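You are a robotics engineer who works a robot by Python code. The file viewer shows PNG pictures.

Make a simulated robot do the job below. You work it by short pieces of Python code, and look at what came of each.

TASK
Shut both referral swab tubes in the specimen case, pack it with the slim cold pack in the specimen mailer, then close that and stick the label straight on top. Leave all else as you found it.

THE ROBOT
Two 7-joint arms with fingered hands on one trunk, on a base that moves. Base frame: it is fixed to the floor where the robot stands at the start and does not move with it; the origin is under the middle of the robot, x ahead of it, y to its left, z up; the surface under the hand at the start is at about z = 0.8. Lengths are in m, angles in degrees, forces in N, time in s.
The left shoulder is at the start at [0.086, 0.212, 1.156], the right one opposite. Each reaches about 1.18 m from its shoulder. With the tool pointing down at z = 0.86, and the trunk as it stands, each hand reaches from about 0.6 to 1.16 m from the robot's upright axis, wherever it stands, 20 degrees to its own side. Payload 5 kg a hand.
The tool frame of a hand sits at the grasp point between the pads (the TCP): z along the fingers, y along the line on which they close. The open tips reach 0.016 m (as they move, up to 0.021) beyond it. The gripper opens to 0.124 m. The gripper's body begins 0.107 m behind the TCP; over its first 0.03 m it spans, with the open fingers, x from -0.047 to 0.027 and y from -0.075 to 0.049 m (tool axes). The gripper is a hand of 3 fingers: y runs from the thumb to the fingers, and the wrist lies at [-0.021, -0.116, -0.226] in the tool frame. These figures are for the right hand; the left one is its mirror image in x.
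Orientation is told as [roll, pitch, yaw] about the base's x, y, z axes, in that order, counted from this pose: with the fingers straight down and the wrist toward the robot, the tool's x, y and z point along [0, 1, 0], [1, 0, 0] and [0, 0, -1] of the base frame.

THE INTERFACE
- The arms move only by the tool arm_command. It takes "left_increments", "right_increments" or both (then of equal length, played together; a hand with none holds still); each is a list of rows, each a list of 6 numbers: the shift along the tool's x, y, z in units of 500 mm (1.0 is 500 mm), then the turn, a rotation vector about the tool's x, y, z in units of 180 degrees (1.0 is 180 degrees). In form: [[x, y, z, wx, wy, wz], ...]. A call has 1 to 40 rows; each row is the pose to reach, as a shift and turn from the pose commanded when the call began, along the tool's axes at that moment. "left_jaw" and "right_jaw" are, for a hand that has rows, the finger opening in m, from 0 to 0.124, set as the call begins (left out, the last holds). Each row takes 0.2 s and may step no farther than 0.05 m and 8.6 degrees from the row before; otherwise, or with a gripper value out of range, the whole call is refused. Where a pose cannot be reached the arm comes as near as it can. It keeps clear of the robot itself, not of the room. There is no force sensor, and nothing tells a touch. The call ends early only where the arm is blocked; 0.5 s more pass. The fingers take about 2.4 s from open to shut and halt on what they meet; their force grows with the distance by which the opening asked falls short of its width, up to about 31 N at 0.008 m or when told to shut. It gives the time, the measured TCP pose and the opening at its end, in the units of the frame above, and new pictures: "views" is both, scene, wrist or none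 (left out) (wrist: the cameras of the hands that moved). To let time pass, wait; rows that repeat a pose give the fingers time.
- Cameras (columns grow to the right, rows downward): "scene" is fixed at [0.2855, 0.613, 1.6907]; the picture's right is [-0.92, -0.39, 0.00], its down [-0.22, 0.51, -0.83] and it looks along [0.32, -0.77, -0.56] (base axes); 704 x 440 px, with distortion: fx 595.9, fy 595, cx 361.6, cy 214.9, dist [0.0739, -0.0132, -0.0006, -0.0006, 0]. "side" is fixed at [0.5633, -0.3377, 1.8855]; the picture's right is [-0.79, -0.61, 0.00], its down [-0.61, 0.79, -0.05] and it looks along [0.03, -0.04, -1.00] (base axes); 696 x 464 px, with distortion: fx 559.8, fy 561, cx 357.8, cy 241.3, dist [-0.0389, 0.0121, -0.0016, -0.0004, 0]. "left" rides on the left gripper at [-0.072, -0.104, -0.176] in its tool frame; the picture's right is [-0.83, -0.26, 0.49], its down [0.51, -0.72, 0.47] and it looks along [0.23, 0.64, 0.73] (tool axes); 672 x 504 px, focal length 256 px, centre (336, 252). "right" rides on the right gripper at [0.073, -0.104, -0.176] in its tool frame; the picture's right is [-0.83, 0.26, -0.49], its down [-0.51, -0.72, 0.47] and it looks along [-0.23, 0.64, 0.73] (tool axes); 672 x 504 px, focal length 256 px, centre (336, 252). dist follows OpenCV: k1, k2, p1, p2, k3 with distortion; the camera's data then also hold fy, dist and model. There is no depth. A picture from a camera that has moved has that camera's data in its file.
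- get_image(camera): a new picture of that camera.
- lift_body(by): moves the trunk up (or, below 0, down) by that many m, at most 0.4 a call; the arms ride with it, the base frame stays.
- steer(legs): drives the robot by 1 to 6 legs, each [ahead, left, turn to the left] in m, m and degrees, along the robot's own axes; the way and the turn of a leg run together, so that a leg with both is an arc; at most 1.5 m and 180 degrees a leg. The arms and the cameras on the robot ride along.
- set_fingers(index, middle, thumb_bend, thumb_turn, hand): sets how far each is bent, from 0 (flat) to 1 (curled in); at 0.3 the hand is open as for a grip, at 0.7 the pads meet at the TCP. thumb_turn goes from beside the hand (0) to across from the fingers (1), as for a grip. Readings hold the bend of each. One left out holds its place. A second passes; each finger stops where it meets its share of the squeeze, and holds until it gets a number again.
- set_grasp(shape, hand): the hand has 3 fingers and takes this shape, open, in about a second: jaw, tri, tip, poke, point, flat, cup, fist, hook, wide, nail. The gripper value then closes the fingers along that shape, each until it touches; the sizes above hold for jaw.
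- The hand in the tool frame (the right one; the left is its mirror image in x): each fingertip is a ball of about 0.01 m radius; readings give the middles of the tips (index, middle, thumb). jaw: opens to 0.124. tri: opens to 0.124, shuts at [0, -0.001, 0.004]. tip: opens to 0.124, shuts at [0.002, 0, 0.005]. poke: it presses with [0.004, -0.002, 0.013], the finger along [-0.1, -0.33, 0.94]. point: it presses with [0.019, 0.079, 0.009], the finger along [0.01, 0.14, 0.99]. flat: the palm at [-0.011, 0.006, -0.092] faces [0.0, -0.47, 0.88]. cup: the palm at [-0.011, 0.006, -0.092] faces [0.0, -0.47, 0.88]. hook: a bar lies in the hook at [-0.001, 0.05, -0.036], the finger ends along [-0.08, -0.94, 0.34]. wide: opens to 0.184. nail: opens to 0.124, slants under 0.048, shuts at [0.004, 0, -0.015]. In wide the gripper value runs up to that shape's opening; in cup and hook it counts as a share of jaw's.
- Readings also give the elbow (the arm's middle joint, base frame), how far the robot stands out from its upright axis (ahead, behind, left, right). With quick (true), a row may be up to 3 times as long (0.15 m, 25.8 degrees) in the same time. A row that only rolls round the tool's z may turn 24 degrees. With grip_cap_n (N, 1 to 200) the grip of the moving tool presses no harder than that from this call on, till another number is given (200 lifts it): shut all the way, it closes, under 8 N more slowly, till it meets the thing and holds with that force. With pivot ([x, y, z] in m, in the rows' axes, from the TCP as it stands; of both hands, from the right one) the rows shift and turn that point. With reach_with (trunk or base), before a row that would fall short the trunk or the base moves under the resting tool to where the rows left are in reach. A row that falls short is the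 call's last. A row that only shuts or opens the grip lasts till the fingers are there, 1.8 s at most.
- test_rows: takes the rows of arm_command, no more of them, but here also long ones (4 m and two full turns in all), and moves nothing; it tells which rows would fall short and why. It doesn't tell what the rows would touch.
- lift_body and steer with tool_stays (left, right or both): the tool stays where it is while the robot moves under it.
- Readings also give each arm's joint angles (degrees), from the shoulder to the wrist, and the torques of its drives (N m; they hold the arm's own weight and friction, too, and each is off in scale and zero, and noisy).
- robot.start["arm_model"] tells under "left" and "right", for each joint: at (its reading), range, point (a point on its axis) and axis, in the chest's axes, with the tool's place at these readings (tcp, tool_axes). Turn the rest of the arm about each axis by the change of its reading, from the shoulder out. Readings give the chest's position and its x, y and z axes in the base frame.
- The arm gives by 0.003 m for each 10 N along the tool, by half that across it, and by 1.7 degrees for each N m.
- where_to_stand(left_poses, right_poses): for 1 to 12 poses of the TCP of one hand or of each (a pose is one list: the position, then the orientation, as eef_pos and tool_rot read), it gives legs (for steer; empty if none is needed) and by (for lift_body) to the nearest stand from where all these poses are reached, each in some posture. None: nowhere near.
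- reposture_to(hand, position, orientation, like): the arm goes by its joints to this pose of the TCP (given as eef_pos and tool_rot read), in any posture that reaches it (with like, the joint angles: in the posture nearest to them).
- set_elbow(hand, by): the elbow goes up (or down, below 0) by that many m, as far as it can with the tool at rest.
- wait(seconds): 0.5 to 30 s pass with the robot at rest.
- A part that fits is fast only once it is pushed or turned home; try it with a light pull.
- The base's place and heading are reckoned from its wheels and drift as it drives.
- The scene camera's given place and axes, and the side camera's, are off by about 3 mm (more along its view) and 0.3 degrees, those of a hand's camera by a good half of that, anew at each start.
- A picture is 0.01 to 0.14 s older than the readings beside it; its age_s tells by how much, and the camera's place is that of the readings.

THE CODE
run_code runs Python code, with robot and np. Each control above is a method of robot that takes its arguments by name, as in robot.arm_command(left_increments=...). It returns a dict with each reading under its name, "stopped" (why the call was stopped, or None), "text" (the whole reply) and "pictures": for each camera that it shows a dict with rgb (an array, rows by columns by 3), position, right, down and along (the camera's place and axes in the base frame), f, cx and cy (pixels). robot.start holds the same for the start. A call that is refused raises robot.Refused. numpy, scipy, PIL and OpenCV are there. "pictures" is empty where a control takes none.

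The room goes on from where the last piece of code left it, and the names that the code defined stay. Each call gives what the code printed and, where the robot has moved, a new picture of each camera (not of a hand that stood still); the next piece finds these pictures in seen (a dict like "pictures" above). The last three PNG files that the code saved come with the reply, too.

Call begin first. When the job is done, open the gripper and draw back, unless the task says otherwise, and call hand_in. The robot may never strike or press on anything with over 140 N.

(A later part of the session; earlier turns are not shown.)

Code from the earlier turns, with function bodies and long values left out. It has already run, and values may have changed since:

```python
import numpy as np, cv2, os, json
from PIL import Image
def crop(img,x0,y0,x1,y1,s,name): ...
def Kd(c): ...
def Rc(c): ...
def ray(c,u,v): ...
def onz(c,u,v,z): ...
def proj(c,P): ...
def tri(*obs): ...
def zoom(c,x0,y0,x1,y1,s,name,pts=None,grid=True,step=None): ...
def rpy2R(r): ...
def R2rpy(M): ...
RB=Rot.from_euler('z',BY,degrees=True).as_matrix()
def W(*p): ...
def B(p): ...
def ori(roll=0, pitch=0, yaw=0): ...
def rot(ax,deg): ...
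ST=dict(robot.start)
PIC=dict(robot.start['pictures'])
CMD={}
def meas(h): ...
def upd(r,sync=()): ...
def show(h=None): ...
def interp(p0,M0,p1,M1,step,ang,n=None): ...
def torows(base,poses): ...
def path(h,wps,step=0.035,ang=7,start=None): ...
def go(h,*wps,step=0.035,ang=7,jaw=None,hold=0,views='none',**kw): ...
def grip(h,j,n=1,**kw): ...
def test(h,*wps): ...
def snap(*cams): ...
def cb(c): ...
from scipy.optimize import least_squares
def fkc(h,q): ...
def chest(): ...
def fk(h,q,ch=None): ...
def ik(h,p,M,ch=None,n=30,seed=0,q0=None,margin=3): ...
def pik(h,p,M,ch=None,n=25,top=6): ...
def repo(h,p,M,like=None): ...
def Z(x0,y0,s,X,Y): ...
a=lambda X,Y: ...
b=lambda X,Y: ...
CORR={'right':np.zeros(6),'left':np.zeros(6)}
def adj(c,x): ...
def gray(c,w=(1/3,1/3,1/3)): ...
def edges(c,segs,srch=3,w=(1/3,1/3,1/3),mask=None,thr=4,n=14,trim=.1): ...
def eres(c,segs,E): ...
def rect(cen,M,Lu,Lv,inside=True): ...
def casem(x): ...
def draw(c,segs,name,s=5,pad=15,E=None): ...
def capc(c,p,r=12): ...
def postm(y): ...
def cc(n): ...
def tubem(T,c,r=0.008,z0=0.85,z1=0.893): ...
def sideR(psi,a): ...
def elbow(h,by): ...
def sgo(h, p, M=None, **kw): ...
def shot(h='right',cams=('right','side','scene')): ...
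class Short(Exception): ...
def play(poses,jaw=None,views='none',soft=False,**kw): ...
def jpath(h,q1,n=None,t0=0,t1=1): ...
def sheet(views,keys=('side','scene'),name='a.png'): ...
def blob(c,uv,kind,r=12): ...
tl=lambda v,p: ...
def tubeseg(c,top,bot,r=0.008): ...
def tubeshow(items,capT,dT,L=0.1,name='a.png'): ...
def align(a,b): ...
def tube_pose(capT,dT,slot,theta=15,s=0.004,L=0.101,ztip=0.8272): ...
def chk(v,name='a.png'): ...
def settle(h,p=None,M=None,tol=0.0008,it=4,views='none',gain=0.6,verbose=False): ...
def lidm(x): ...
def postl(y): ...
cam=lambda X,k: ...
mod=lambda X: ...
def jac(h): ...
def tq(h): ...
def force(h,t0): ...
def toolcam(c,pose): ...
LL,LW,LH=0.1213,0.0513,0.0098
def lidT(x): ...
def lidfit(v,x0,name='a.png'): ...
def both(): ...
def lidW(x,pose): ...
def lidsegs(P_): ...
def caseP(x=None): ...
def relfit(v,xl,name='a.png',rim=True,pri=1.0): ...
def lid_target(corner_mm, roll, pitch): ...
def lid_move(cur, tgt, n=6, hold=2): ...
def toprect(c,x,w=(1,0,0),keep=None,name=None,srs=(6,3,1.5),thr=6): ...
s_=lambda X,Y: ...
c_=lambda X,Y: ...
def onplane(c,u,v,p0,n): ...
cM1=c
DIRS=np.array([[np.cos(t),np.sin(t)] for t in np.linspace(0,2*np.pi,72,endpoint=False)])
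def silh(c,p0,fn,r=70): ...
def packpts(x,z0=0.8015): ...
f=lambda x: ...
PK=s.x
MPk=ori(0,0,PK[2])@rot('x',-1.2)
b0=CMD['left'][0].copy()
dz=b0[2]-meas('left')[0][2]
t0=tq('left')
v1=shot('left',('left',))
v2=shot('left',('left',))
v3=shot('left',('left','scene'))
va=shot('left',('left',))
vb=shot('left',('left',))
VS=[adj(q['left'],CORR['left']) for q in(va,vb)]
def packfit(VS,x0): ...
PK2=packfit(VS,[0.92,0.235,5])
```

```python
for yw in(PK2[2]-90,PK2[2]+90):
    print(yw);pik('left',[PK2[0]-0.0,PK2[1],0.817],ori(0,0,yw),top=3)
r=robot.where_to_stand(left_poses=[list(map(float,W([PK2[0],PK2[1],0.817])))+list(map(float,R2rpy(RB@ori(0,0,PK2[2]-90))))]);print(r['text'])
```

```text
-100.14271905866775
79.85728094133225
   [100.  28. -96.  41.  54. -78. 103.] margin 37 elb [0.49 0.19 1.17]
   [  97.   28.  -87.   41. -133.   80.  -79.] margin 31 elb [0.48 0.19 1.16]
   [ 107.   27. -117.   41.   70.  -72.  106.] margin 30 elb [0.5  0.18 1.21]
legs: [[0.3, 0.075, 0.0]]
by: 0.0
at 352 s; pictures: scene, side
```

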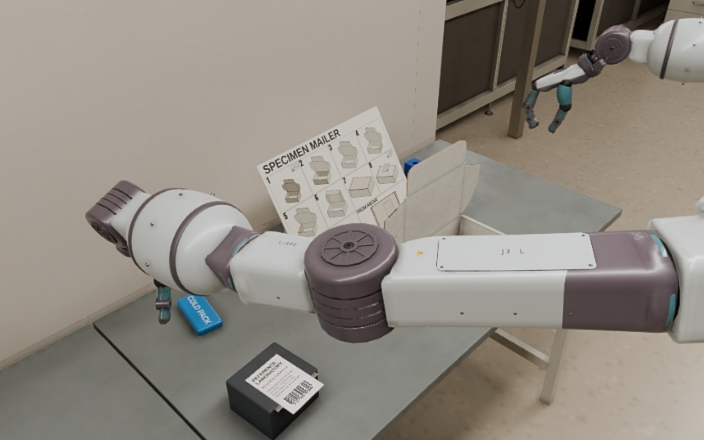

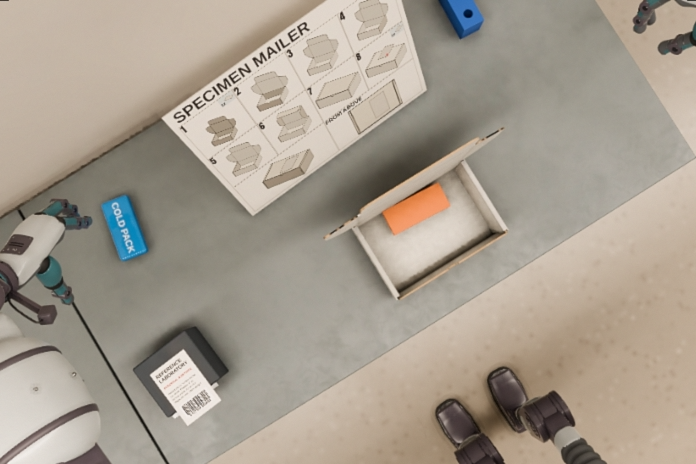

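```python
MPk=ori(0,0,PK2[2]+90)@rot('x',-1.5)
wp=[([0.90,0.27,0.93],ori(0,0,20)),([PK2[0],PK2[1],0.90],MPk)]
test('left',*wp,([PK2[0],PK2[1],0.817],MPk))
go('left',*wp,jaw=0.075,ang=6);show('left')
sgo('left',[PK2[0],PK2[1],0.84],MPk,step=0.015);print(ST['left_fingertips'])
snap('left');c=cc('left');zoom(c,270,220,460,400,5,'a.png',pts=packpts(np.r_[PK2,PK[3:]])[::37]);
```

```text
every row is in reach
left fingertips at the last pose, as now bent (base frame): [[1.01, -0.065, 0.808], [0.993, -0.046, 0.81], [0.932, -0.179, 0.809]]
left p [0.9481 0.2385 0.8945] rpy [ 0.4 -1.5 79.8] err [ 1.2 -1.5 -5.5] open 0.0769 q [106.0, 31.7, -97.2, 48.6, 54.1, -84.3, 102.9] elb [0.48 0.21 1.22]
left at [0.9471 0.2406 0.8398] off [ 0.2  0.5 -0.2] deg 0.49 elb [0.48 0.2  1.19] q [101.8, 29.6, -97.3, 44.2, 53.0, -80.3, 104.3]
[[-0.0086, 0.047, 0.0037], [0.0164, 0.0472, 0.0044], [0.0, -0.0488, 0.0039]]
at 361 s; pictures: scene, left, side, a.png
```

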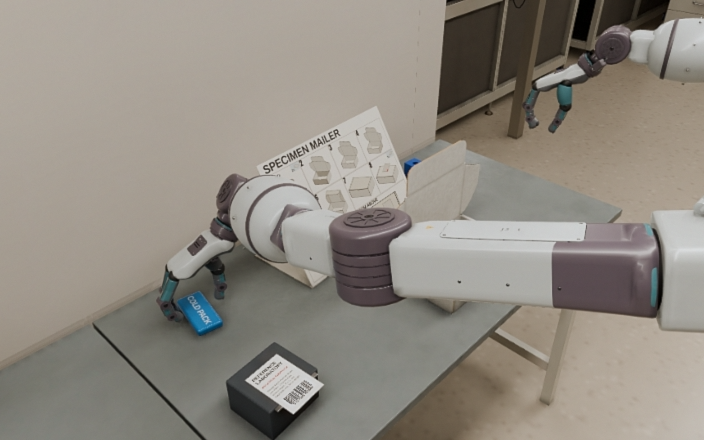

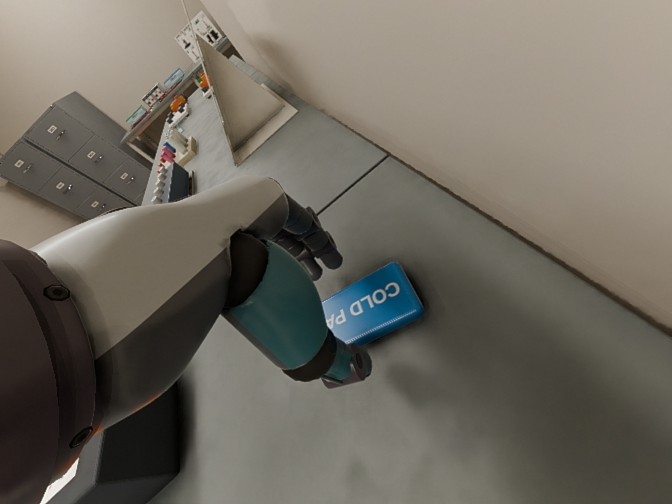

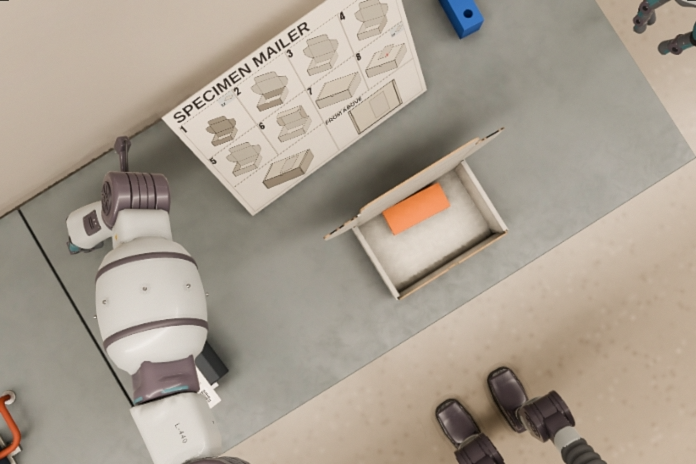

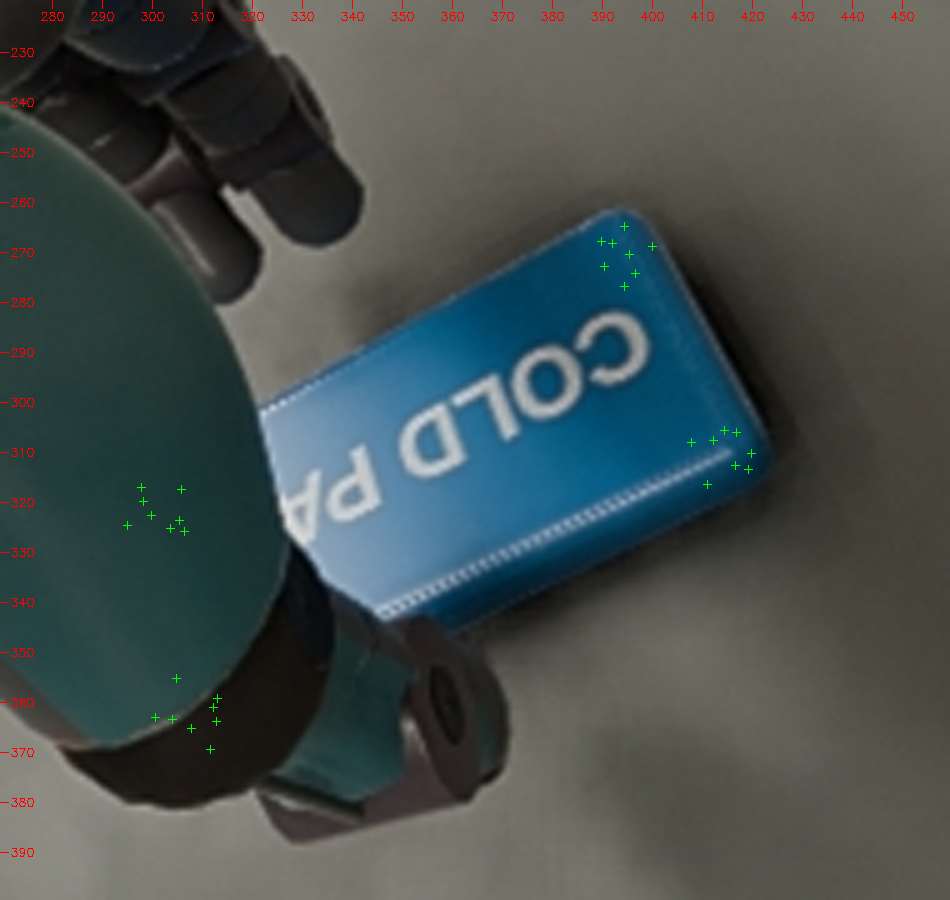

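```python
b0=CMD['left'][0].copy();dz=b0[2]-meas('left')[0][2]
go('left',([b0[0],b0[1],0.824+dz],None),step=0.005,jaw=0.066,hold=3);t0=tq('left');print(meas('left')[0])
for z in(0.820,0.818,0.817,0.816):
    go('left',([b0[0],b0[1],z+dz],None),hold=2);F=force('left',t0);print(z,meas('left')[0],F.round(1))
    if F[2]>2.5 or meas('left')[0][2]<0.8172:break
grip('left',0.0,n=3,grip_cap_n=6);print(ST['left_opening'],ST['left_fingertips'],force('left',t0))
v1=shot('left',('left',));print(ST['left_opening'],ST['left_fingertips'])
zoom(v1['left'],270,220,460,400,5,'a.png');
```

```text
[0.9466 0.2397 0.8249]
0.82 [0.9459 0.2393 0.8208] [0.7 0.7 0.1]
0.818 [0.9461 0.2391 0.818 ] [ 1.3  1.4 -0.2]
0.817 [0.9462 0.2388 0.8173] [1.5 0.1 1.4]
0.816 [0.946  0.2391 0.817 ] [1.5 1.3 1.6]
0.0511 [[-0.0084, 0.0333, 0.0059], [0.0144, 0.0341, 0.0043], [0.0004, -0.0387, 0.0034]] [ 0.0032 -0.457   3.0738]
0.0503 [[-0.0084, 0.0333, 0.0059], [0.0151, 0.0331, 0.0051], [0.0004, -0.0387, 0.0034]]
at 368 s; pictures: scene, left, side, a.png
```

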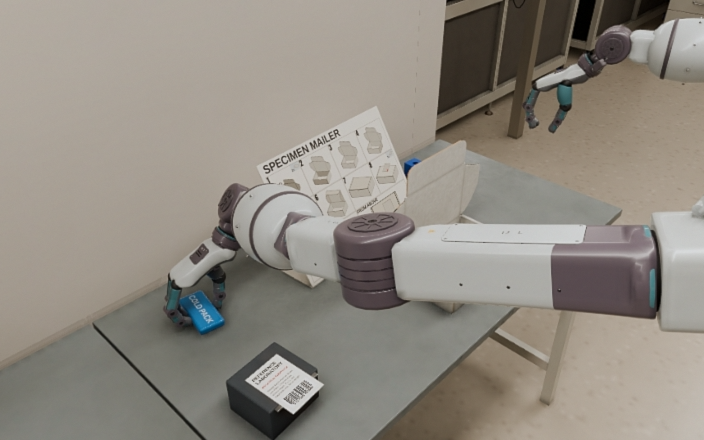

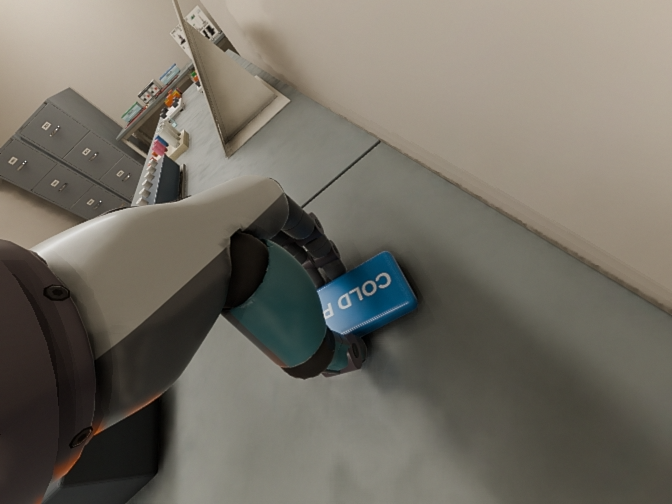

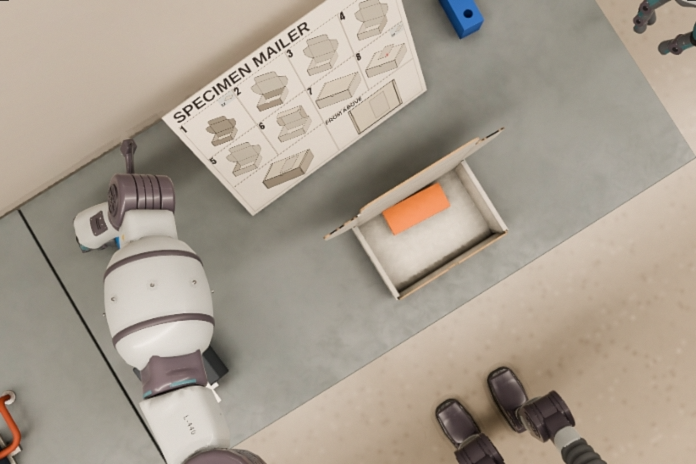

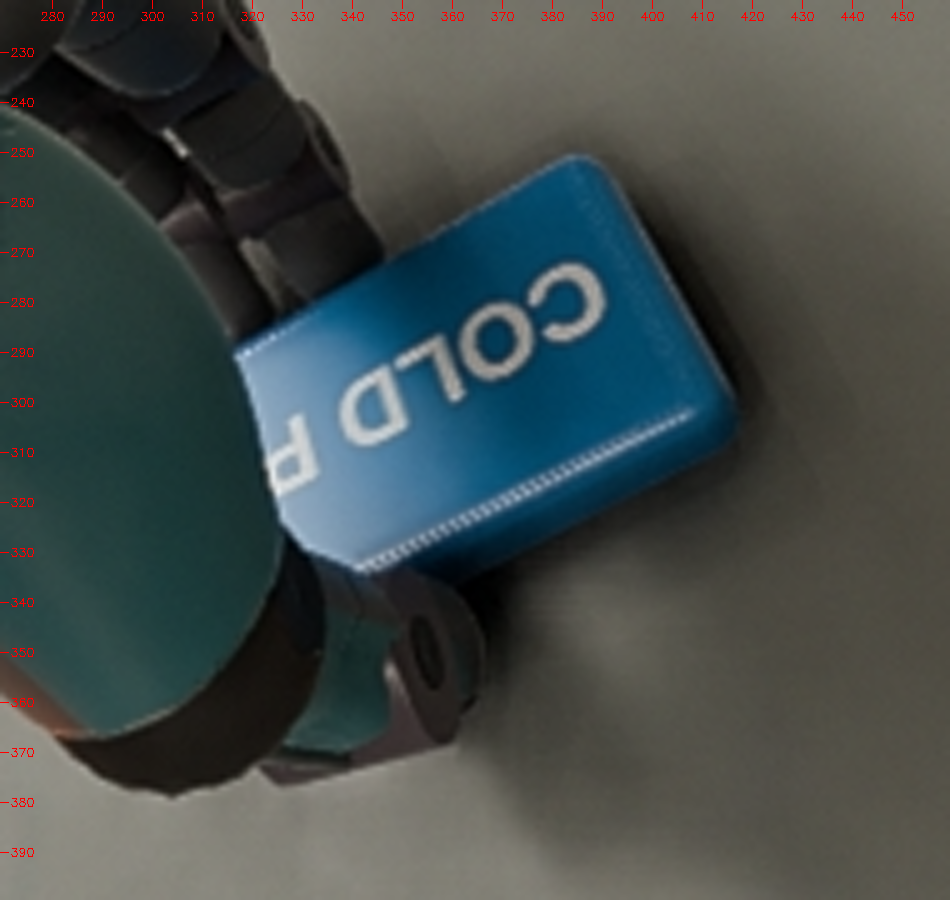

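```python
grip('left',0.0,n=2,grip_cap_n=9)
go('left',(CMD['left'][0]+[0,0,0.02],None),step=0.004,hold=2);print(ST['left_opening'],ST['left_fingertips'])
v2=shot('left',('left',));upd(robot.wait(seconds=5));v3=shot('left',('left',));print(ST['left_opening'],ST['left_fingertips'])
Image.fromarray(np.hstack([zoom(v['left'],305,235,430,385,4.2,None) for v in(v1,v2,v3)])).save('a.png')
```

```text
0.0492 [[-0.0081, 0.0314, 0.0051], [0.0151, 0.0331, 0.0051], [0.0005, -0.0379, 0.0028]]
0.0492 [[-0.0081, 0.0314, 0.0051], [0.0151, 0.0331, 0.0051], [0.0005, -0.0379, 0.0028]]
at 376 s; pictures: scene, left, side, a.png
```

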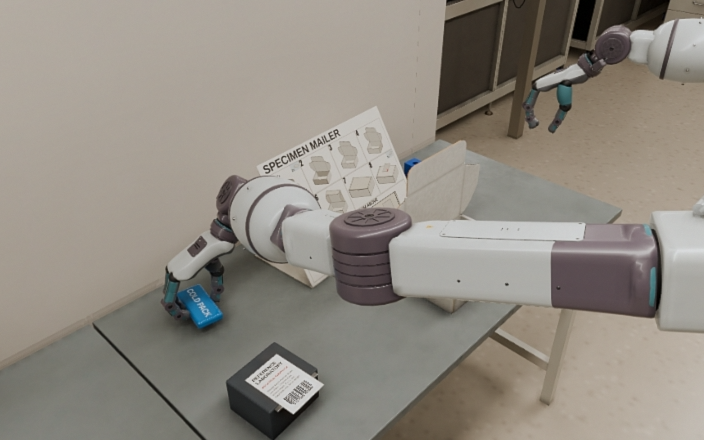

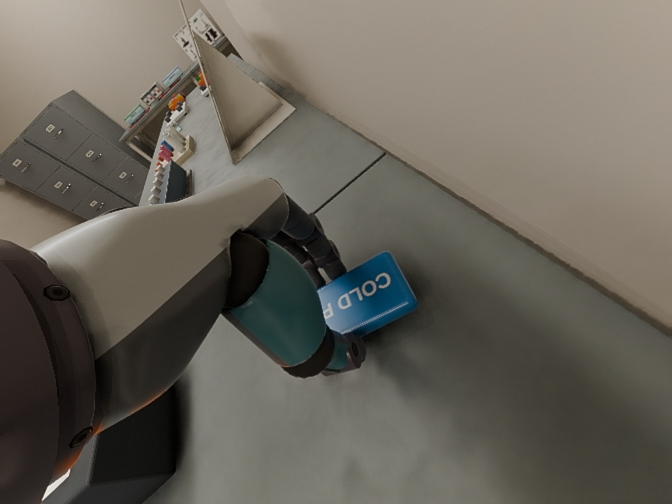

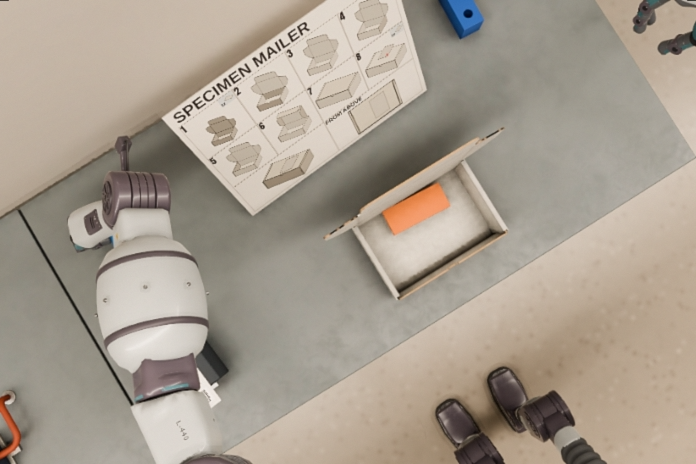

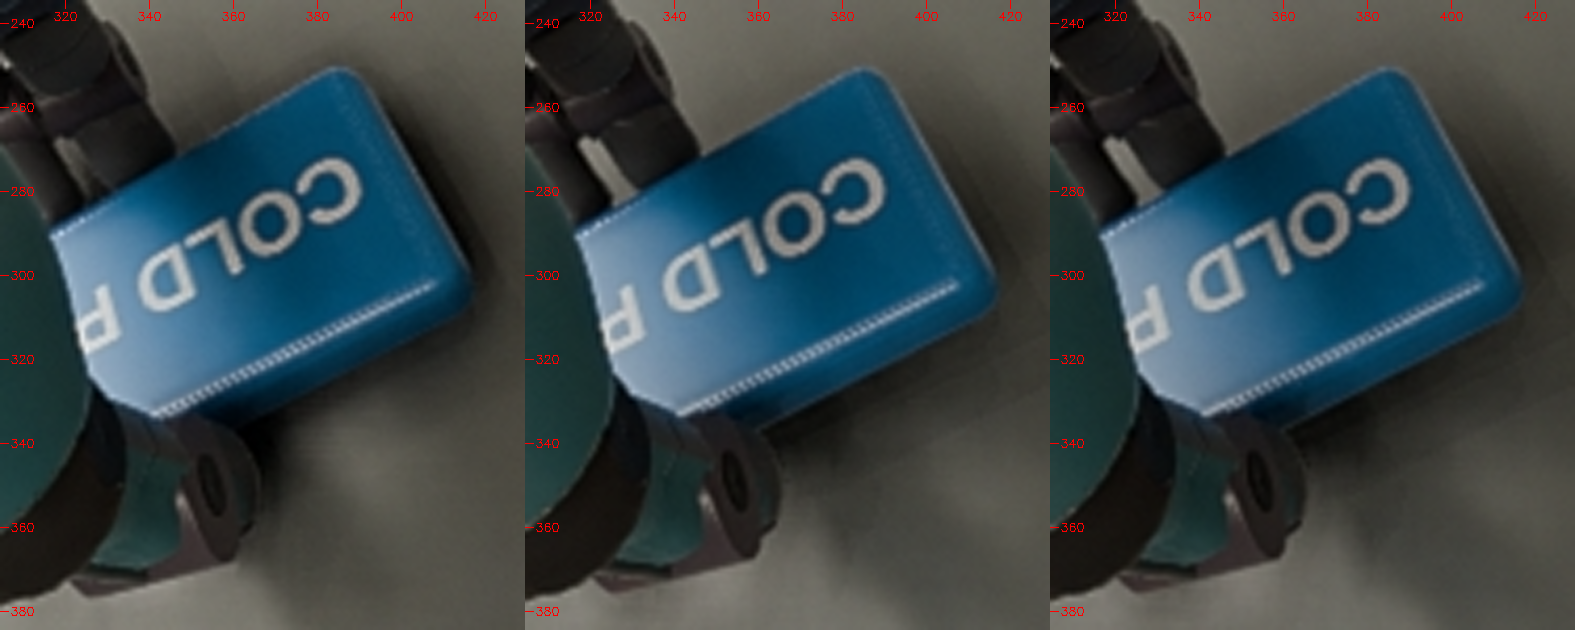

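```python
sdn=adj(cb(seen['side']),CORR['side'])
CS=toprect(sdn,[0.686,-0.248,0.829,90,LL,LW],w=(1,0,-1),srs=(3,1.5),name='b.png');print(CS)
wp=[([0.92,0.23,0.93],None),([0.80,0.16,0.95],ori(0,0,30)),([0.62,0.02,0.95],ori(0,0,5)),([0.60,-0.24,0.945],ori(0,0,0)),([0.628,-0.252,0.91],ori(0,-1.5,0))]
test('left',*wp)
go('left',*wp,step=0.025,ang=5,hold=2);show('left')
v=shot('left',('left','side'));c=adj(v['left'],CORR['left']);zoom(c,240,130,520,400,4,'a.png');
```

```text
[ 0.6919 -0.185   0.829  86.1607  0.1213  0.0513]
every row is in reach
left fingertips at the last pose, as now bent (base frame): [[0.523, -0.48, 0.903], [0.532, -0.459, 0.903], [0.46, -0.448, 0.903]]
left p [ 0.6284 -0.2524  0.9089] rpy [-0.1 -1.4 -0. ] err [ 0.4 -0.4 -1.1] open 0.0483 q [106.1, 30.4, -101.4, 120.7, 37.8, -83.5, 97.5] elb [0.49 0.2  1.21]
at 385 s; pictures: scene, left, side, b.png, a.png
```

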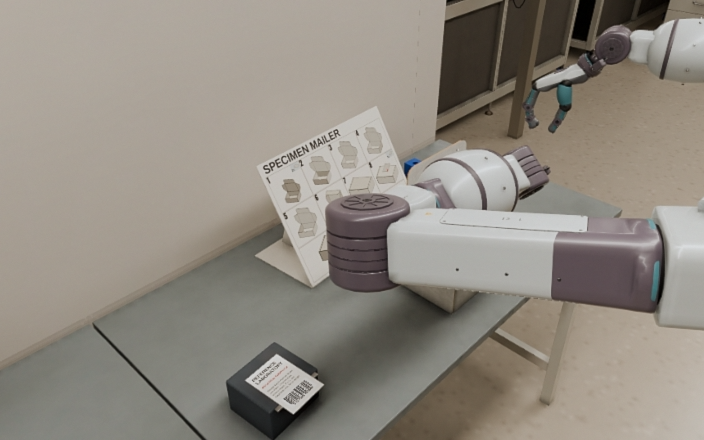

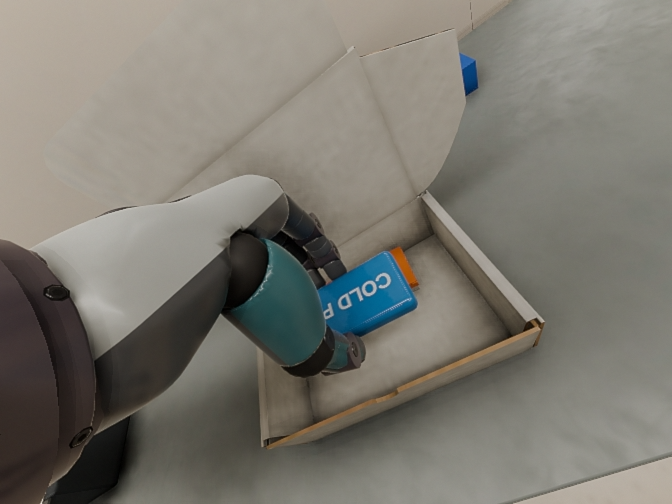

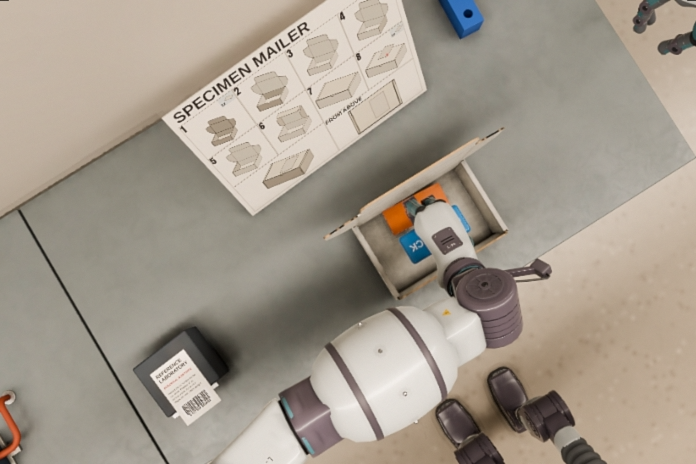

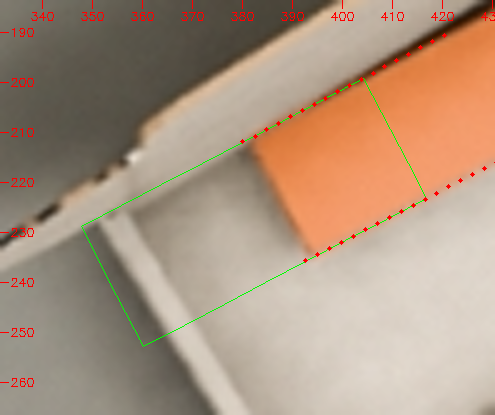

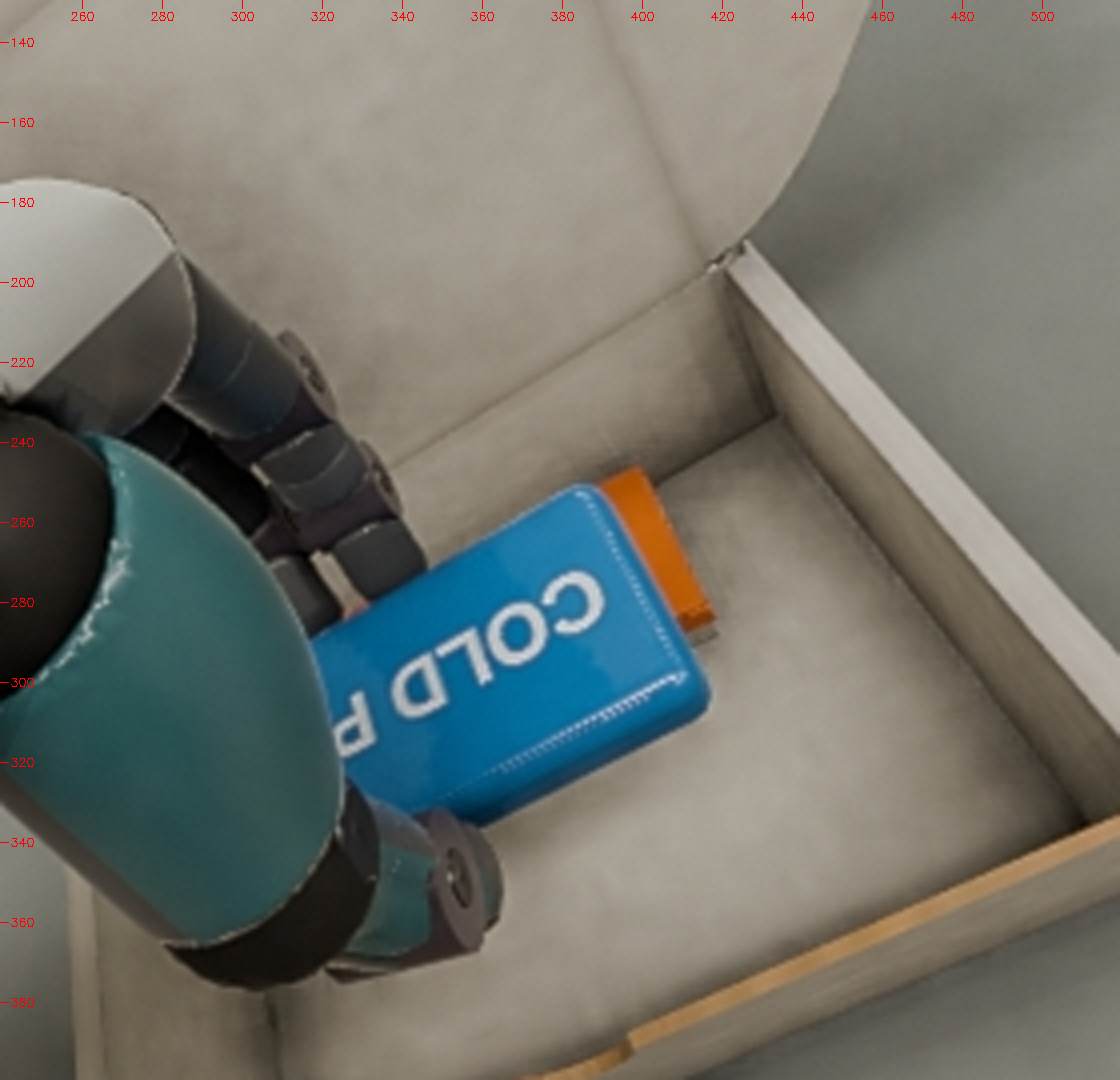

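```python
print('case FR',onz(c,*Z(240,130,4,708,605),0.829),'front wall in',onz(c,*Z(240,130,4,800,955),0.877),onz(c,*Z(240,130,4,1080,830),0.877))
MD=ori(0,0,-3)@rot('y',10)@rot('x',-1.5)
print('ends',[(MD@np.array([a*0.06,-0.003,0.015]))[2] for a in(-1,1)],'tips',[(MD@np.array(t))[2] for t in ST['left_fingertips']])
go('left',([0.632,-0.255,0.87],MD),step=0.012,hold=1);show('left')
go('left',([0.632,-0.255,0.853],MD),step=0.006,hold=2,views='wrist');show('left');t0=tq('left')
zoom(PIC['left'],240,130,520,400,4,'a.png');
```

```text
case FR [ 0.6561 -0.318   0.829 ] front wall in [ 0.5621 -0.302   0.877 ] [ 0.5624 -0.3525  0.877 ]
ends [np.float64(-0.025263282704817792), np.float64(-0.0044255013847861605)] tips [np.float64(-0.005617879871843029), np.float64(-0.0011491905485785004), np.float64(-0.003646726722642145)]
left p [ 0.6317 -0.2554  0.8672] rpy [ 9.8 -1.2 -3.5] err [-0.3 -0.4 -2.8] open 0.0483 q [105.9, 24.7, -106.4, 115.9, 36.6, -87.0, 93.4] elb [0.51 0.16 1.21]
left p [ 0.6313 -0.2564  0.85  ] rpy [ 9.8 -1.2 -3.5] err [-0.7 -1.4 -3. ] open 0.0483 q [104.5, 24.4, -107.0, 115.0, 35.0, -86.5, 93.8] elb [0.51 0.16 1.2 ]
at 388 s; pictures: scene, left, side, a.png
```

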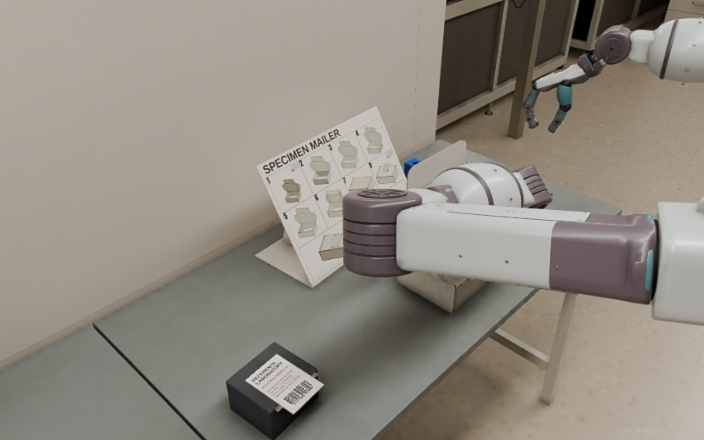

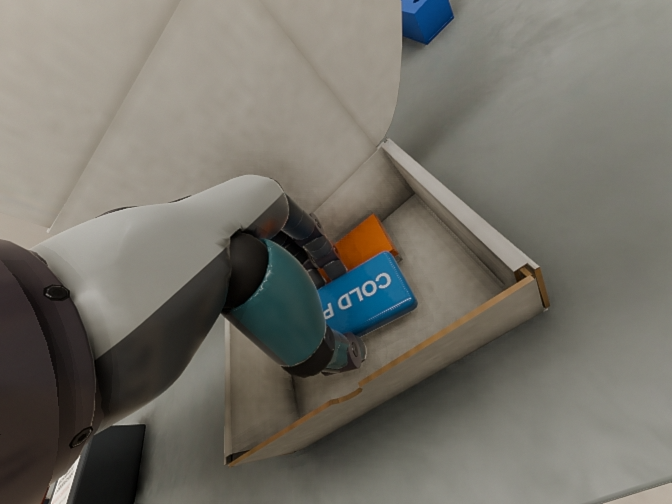

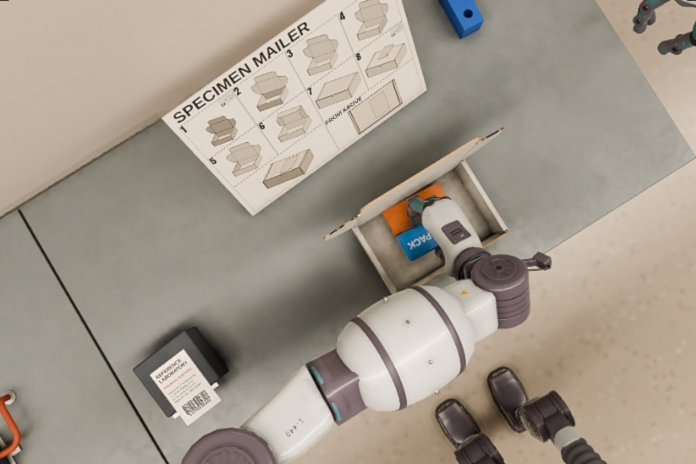

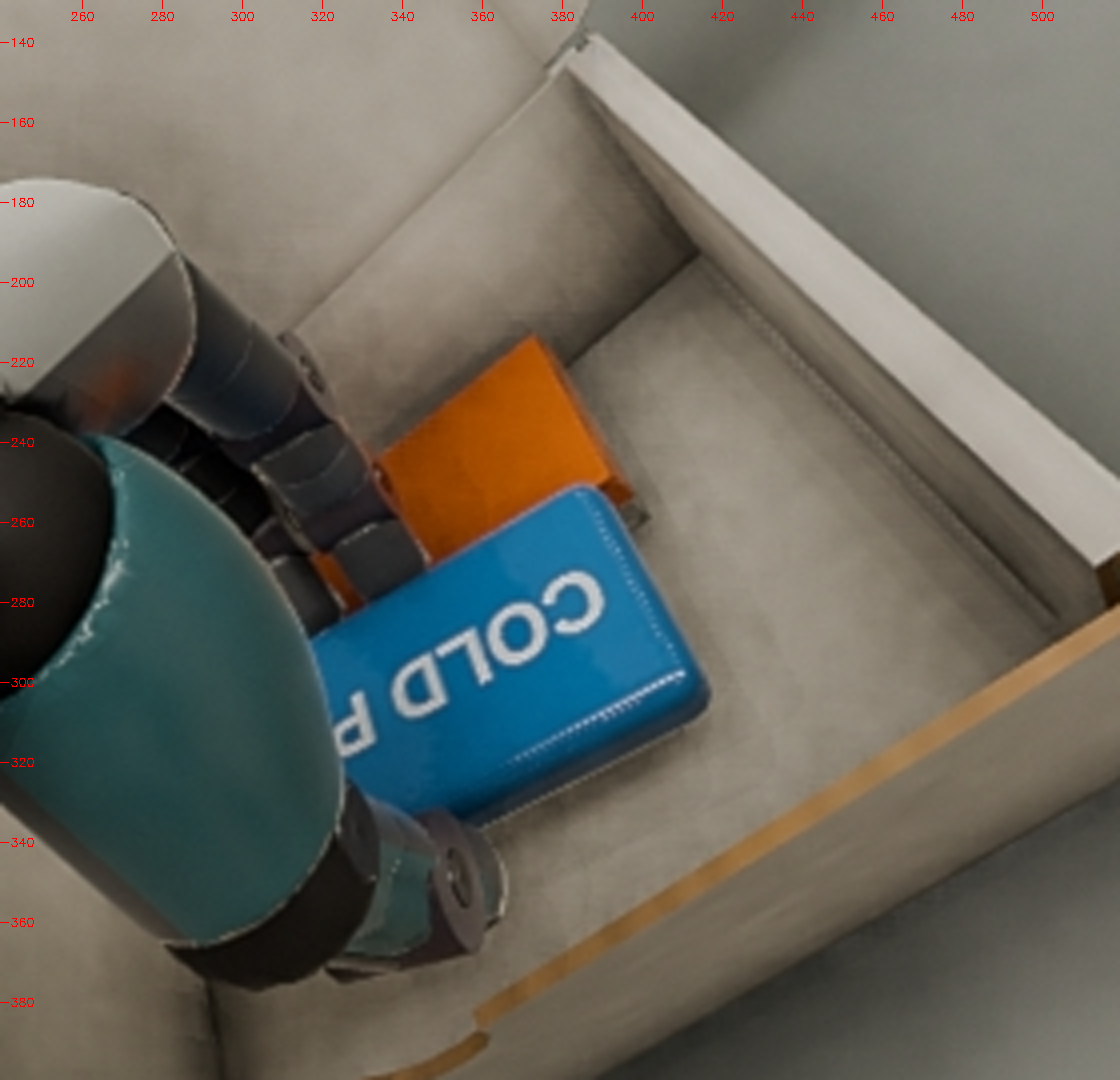

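```python
for z in(0.850,0.847,0.845):
    go('left',([0.630,-0.255,z],MD),hold=1);F=force('left',t0);print(z,meas('left')[0],F.round(1))
    if F[2]>3:break
grip('left',0.060,n=2)
go('left',([0.632,-0.255,0.90],MD),([0.61,-0.25,0.95],ori(0,0,0)),step=0.015)
go('left',([0.56,-0.05,0.98],ori(0,0,-10)),([0.58,0.06,1.0],ori(0,0,-30)),hold=1)
v=shot('left',('left','side','scene'));zoom(v['side'],320,120,520,310,5,'a.png');
```

```text
0.85 [ 0.6304 -0.2568  0.8478] [ 3.   0.1 -3.9]
0.847 [ 0.6307 -0.2571  0.8473] [ 3.3 -0.2  0.8]
0.845 [ 0.6292 -0.2575  0.8459] [3.3 2.6 4.9]
at 397 s; pictures: scene, left, side, a.png
```

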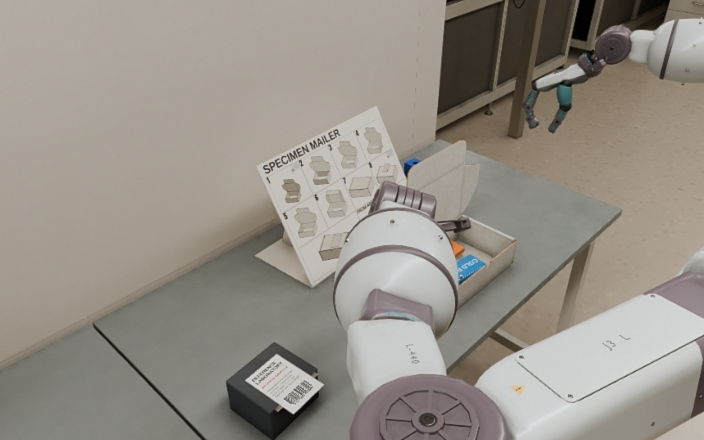

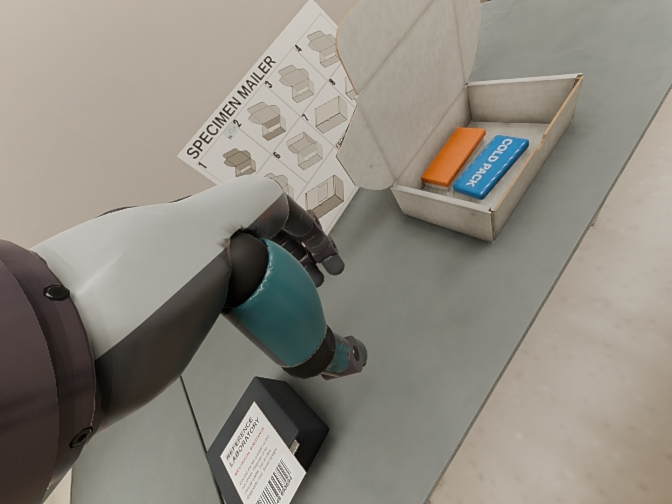

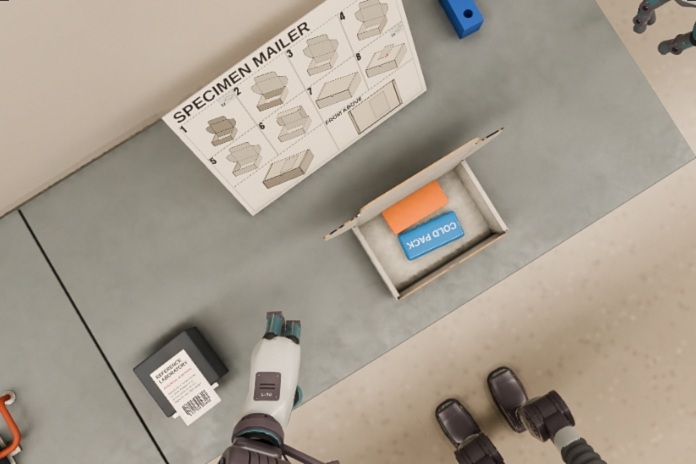

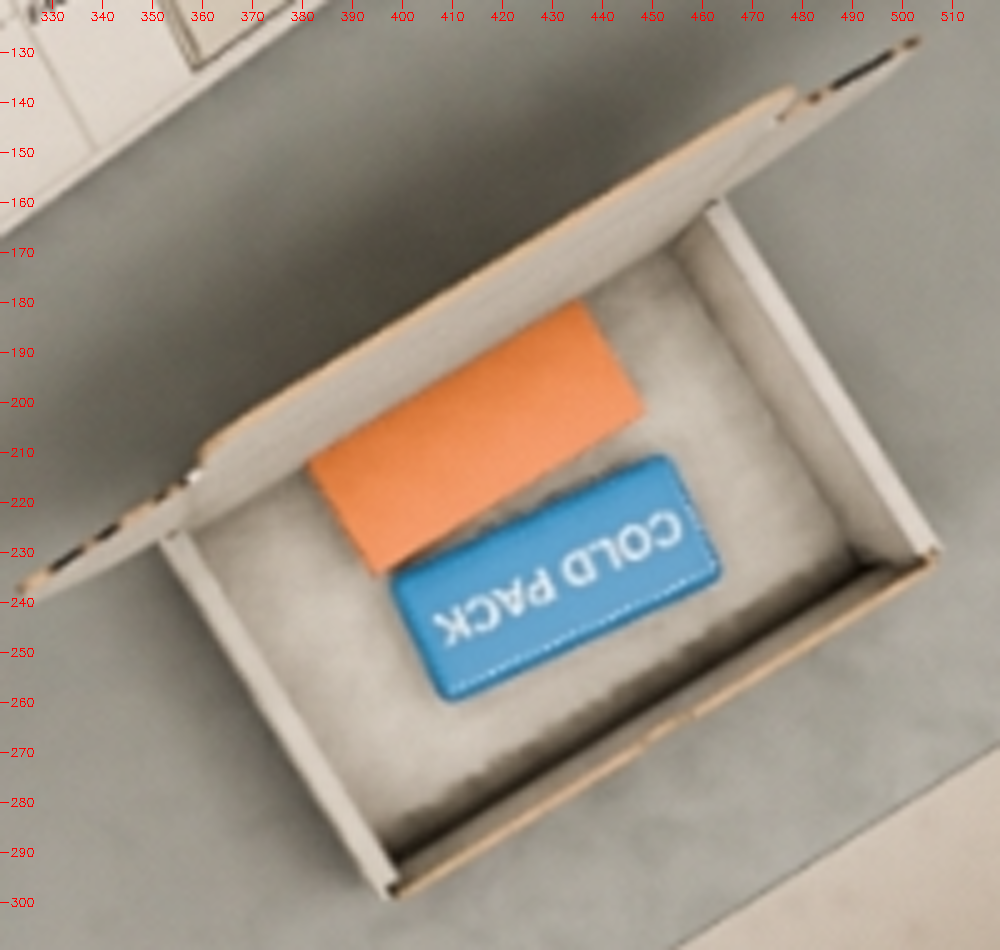

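```python
M0=ori(0,0,0)
go('left',([0.53,-0.1,0.96],M0),([0.515,-0.225,0.93],M0),jaw=0.124,grip_cap_n=200,hold=1)
go('left',([0.515,-0.225,0.85],M0),([0.517,-0.225,0.826],M0),step=0.012,hold=1);show('left')
go('left',([0.524,-0.285,0.826],M0),([0.527,-0.285,0.826],M0),step=0.008,hold=2)
go('left',([0.519,-0.285,0.83],M0),([0.519,-0.285,0.93],M0),step=0.015)
go('left',([0.52,-0.25,0.99],M0),hold=1);v=shot('left',('left','side','scene'));cM2=adj(v['left'],CORR['left'])
pl0=np.array([0.7145,0,0]);ex=np.array([1,0,0.])
for X_,Y_ in[(222,575),(272,562),(350,515),(410,462),(470,398),(545,305),(593,22),(117,92),(103,55)]:
    print(onplane(cM1,*Z(400,60,3.5,X_,Y_),pl0,ex))
```

```text
left p [ 0.5166 -0.2269  0.8249] rpy [-0.1  0.6  0.1] err [-0.4 -1.9 -1.1] open 0.1163 q [98.6, 32.4, -109.0, 130.2, 26.8, -88.1, 107.0] elb [0.47 0.22 1.15]
[ 0.7145 -0.3639  0.8824]
[ 0.7145 -0.376   0.8825]
[ 0.7145 -0.394   0.8939]
[ 0.7145 -0.406   0.9078]
[ 0.7145 -0.4162  0.9233]
[ 0.7145 -0.4266  0.9431]
[ 0.7145 -0.426   0.9963]
[ 0.7145 -0.3645  1.019 ]
[ 0.7145 -0.3638  1.0253]
at 412 s; pictures: scene, left, side
```

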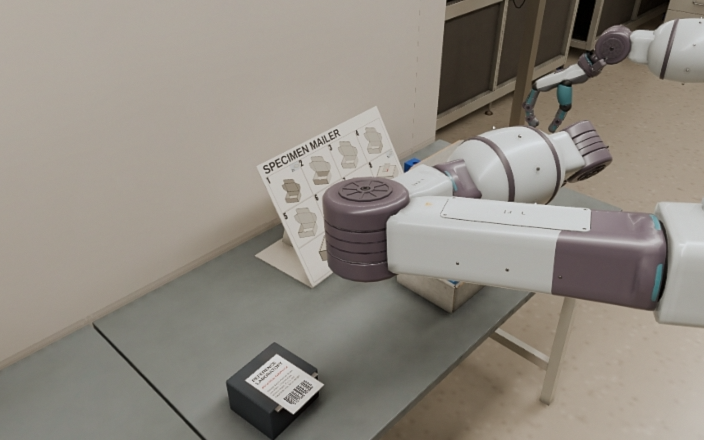

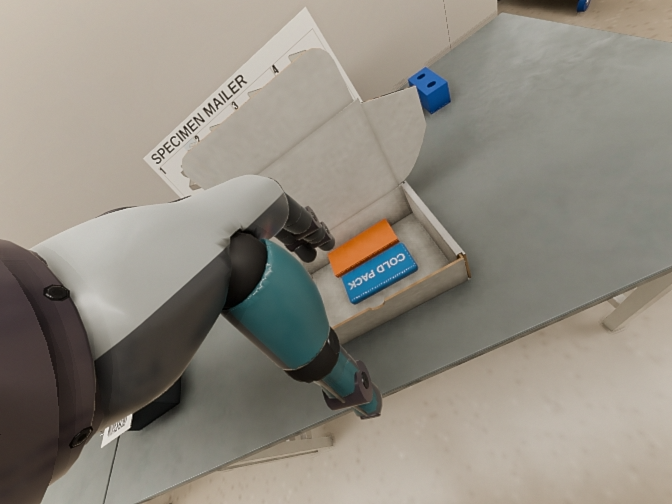

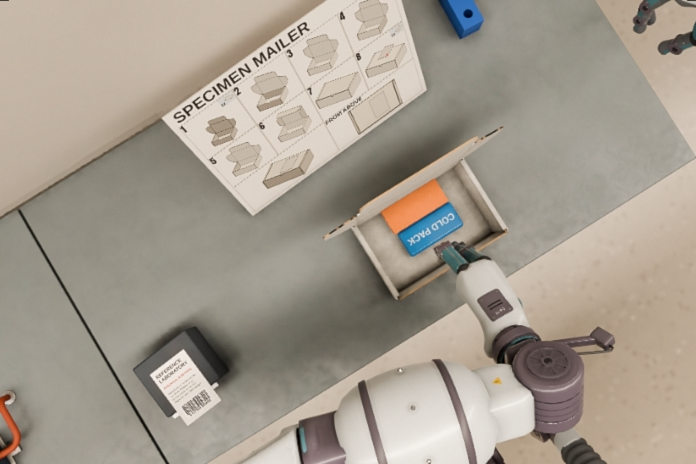

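```python
FL=np.array([(0,0.004),(0.012,0.004),(0.030,0.016),(0.042,0.030),(0.052,0.045),(0.0625,0.065),(0.0625,0.118),(0,0.141)])
LN,HW=0.147,0.105
FF=np.array([(0.103,0),(0.100,0.045),(0.095,0.060),(0.082,0.068)])
MB=dict(u=0.7135,v=-0.259,yaw=0.,th=0.,aL=0.,aR=0.,b=0.)
def mframe(m):
    Mz=rot('z',m['yaw']);o=np.array([m['u'],m['v'],0.878]);th=np.radians(m['th'])
    et=Mz@np.array([-np.sin(th),0,np.cos(th)]);en=Mz@np.array([-np.cos(th),0,-np.sin(th)]);ev=Mz@np.array([0,1.,0]);return o,et,en,ev,Mz
def flap_pt(m,side,s,t,off=0,a=None):
    # side +1 left, -1 right; off: distance off the flap's outer face
    o,et,en,ev,_=mframe(m);a=np.radians((m['aL'] if side>0 else m['aR']) if a is None else a)
    d=side*ev*np.cos(a)+en*np.sin(a);n=-en*np.cos(a)+side*ev*np.sin(a)
    return o+side*ev*HW+et*t+d*s+n*off
def front_pt(m,y,s,off=0,b=None):
    o,et,en,ev,_=mframe(m);b=np.radians(m['b'] if b is None else b)
    return o+et*LN+ev*y+(et*np.cos(b)+en*np.sin(b))*s+(-en*np.cos(b)+et*np.sin(b))*off
def lid_pt(m,y,t,off=0):
    o,et,en,ev,_=mframe(m);return o+et*t+ev*y-en*off
def box_pt(m,du,y,z): 
    o,_,_,_,Mz=mframe(m);return o+Mz@np.array([du,y,z-0.878])
def mlines(m):
    Ls=[[flap_pt(m,sd,s,t) for s,t in FL] for sd in(1,-1)]
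    Ls.append([front_pt(m,y,s) for y,s in FF]+[front_pt(m,-y,s) for y,s in FF[::-1]])
    Ls.append([lid_pt(m,HW,0),lid_pt(m,HW,LN),lid_pt(m,-HW,LN),lid_pt(m,-HW,0),lid_pt(m,HW,0)])
    Ls.append([box_pt(m,0.002,.118,.877),box_pt(m,-.152,.118,.877),box_pt(m,-.152,-.118,.877),box_pt(m,0.002,-.118,.877)])
    Ls+=[[box_pt(m,-.152,y,.877),box_pt(m,-.152,y,.8015)] for y in(.118,-.118)]
    return Ls
def mdraw(c,m,s=None,H=640,lines=True,pad=12):
    Ls=mlines(m);uv=proj(c,np.vstack(Ls));h_,w_=c['rgb'].shape[:2]
    x0,y0=np.maximum(uv.min(0)-pad,0).astype(int);x1,y1=np.minimum(uv.max(0)+pad,[w_,h_]).astype(int)
    s=s or max(1,round(min(H/(y1-y0),760/(x1-x0))*2-.49)/2)
    o=zoom(c,x0,y0,x1,y1,s,None)
    if lines:
      for Ln in Ls:
        Ln=np.array(Ln);P_=np.vstack([np.linspace(a,b,5) for a,b in zip(Ln[:-1],Ln[1:])])
        if ((P_-c['position'])@c['along']).min()>0.02: cv2.polylines(o,[((proj(c,P_)-[x0,y0]+.5)*s).astype(np.int32)],False,(0,255,0),1)
    return o
def hcat(ims,name):
    H=max(i.shape[0] for i in ims);Image.fromarray(np.hstack([np.pad(i,((0,H-i.shape[0]),(0,4),(0,0))) for i in ims])).save(name)
def look(m=None,lines=True,wait=0.5):
    global VW
    if wait: upd(robot.wait(seconds=wait))
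    snap('left','right','side','scene');VW={k:cc(k) for k in('left','right','side','scene')};over(m,lines)
def over(m=None,lines=True):
    m=m or MB;hcat([mdraw(VW[k],m,lines=lines) for k in('side','scene')],'a.png');hcat([mdraw(VW[k],m,lines=lines) for k in('left','right')],'b.png')
TIP={'right':np.array([-0.0035,0.0715,0.0045]),'left':np.array([0.0035,0.0715,0.0045])}
def tippose(h,p,M): return (np.array(p)-M@TIP[h],M)
MRs=ori(50,0,0);MLs=ori(-50,0,0)
pR=tippose('right',flap_pt(MB,-1,0.095,0.07,0.02),MRs);pL=tippose('left',flap_pt(MB,1,0.095,0.07,0.02),MLs)
print(pR[0],pL[0]);pik('right',*pR,top=3);pik('left',*pL,top=3)
test('right',([0.68,-0.58,0.98],ori(35,0,0)),pR);test('left',([0.52,-0.05,0.99],M0),([0.62,0.02,0.97],ori(-35,0,0)),pL)
```

```text
[ 0.662  -0.4602  0.9536] [ 0.662  -0.0578  0.9536]
   [ 93.  76. -91. 114.  96. -14.  41.] margin 30 elb [ 0.2  -0.89  1.22]
   [ 47.  69. -36. 114.  86. -30.  42.] margin 30 elb [ 0.17 -0.87  1.11]
   [ 31.  46.  -5. 114.  75. -56.  36.] margin 30 elb [ 0.14 -0.78  0.95]
   [ 106.   69. -107.  117.   52.  -12.   89.] margin 27 elb [0.26 0.43 1.24]
   [ 89.  70. -86. 117.  62. -18.  75.] margin 27 elb [0.24 0.43 1.2 ]
   [ 49.  61. -37. 117.  68. -36.  57.] margin 27 elb [0.19 0.4  1.06]
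every row is in reach
right fingertips at the last pose, as now bent (base frame): [[0.479, -0.668, 0.957], [0.473, -0.683, 0.937], [0.429, -0.656, 0.95]]
left hand would fall short: row 2 (row 2: joint 4 at its end (1 is at the shoulder); short by 0.02 m and 0.0 degrees; another posture of the arm reaches the last pose; with reach_with the robot looks for a place from which the rows are in reach)
left fingertips at the last pose, as now bent (base frame): [[0.661, -0.326, 0.954], [0.667, -0.312, 0.935], [0.53, -0.268, 0.95]]
at 415 s; pictures: scene, side
```

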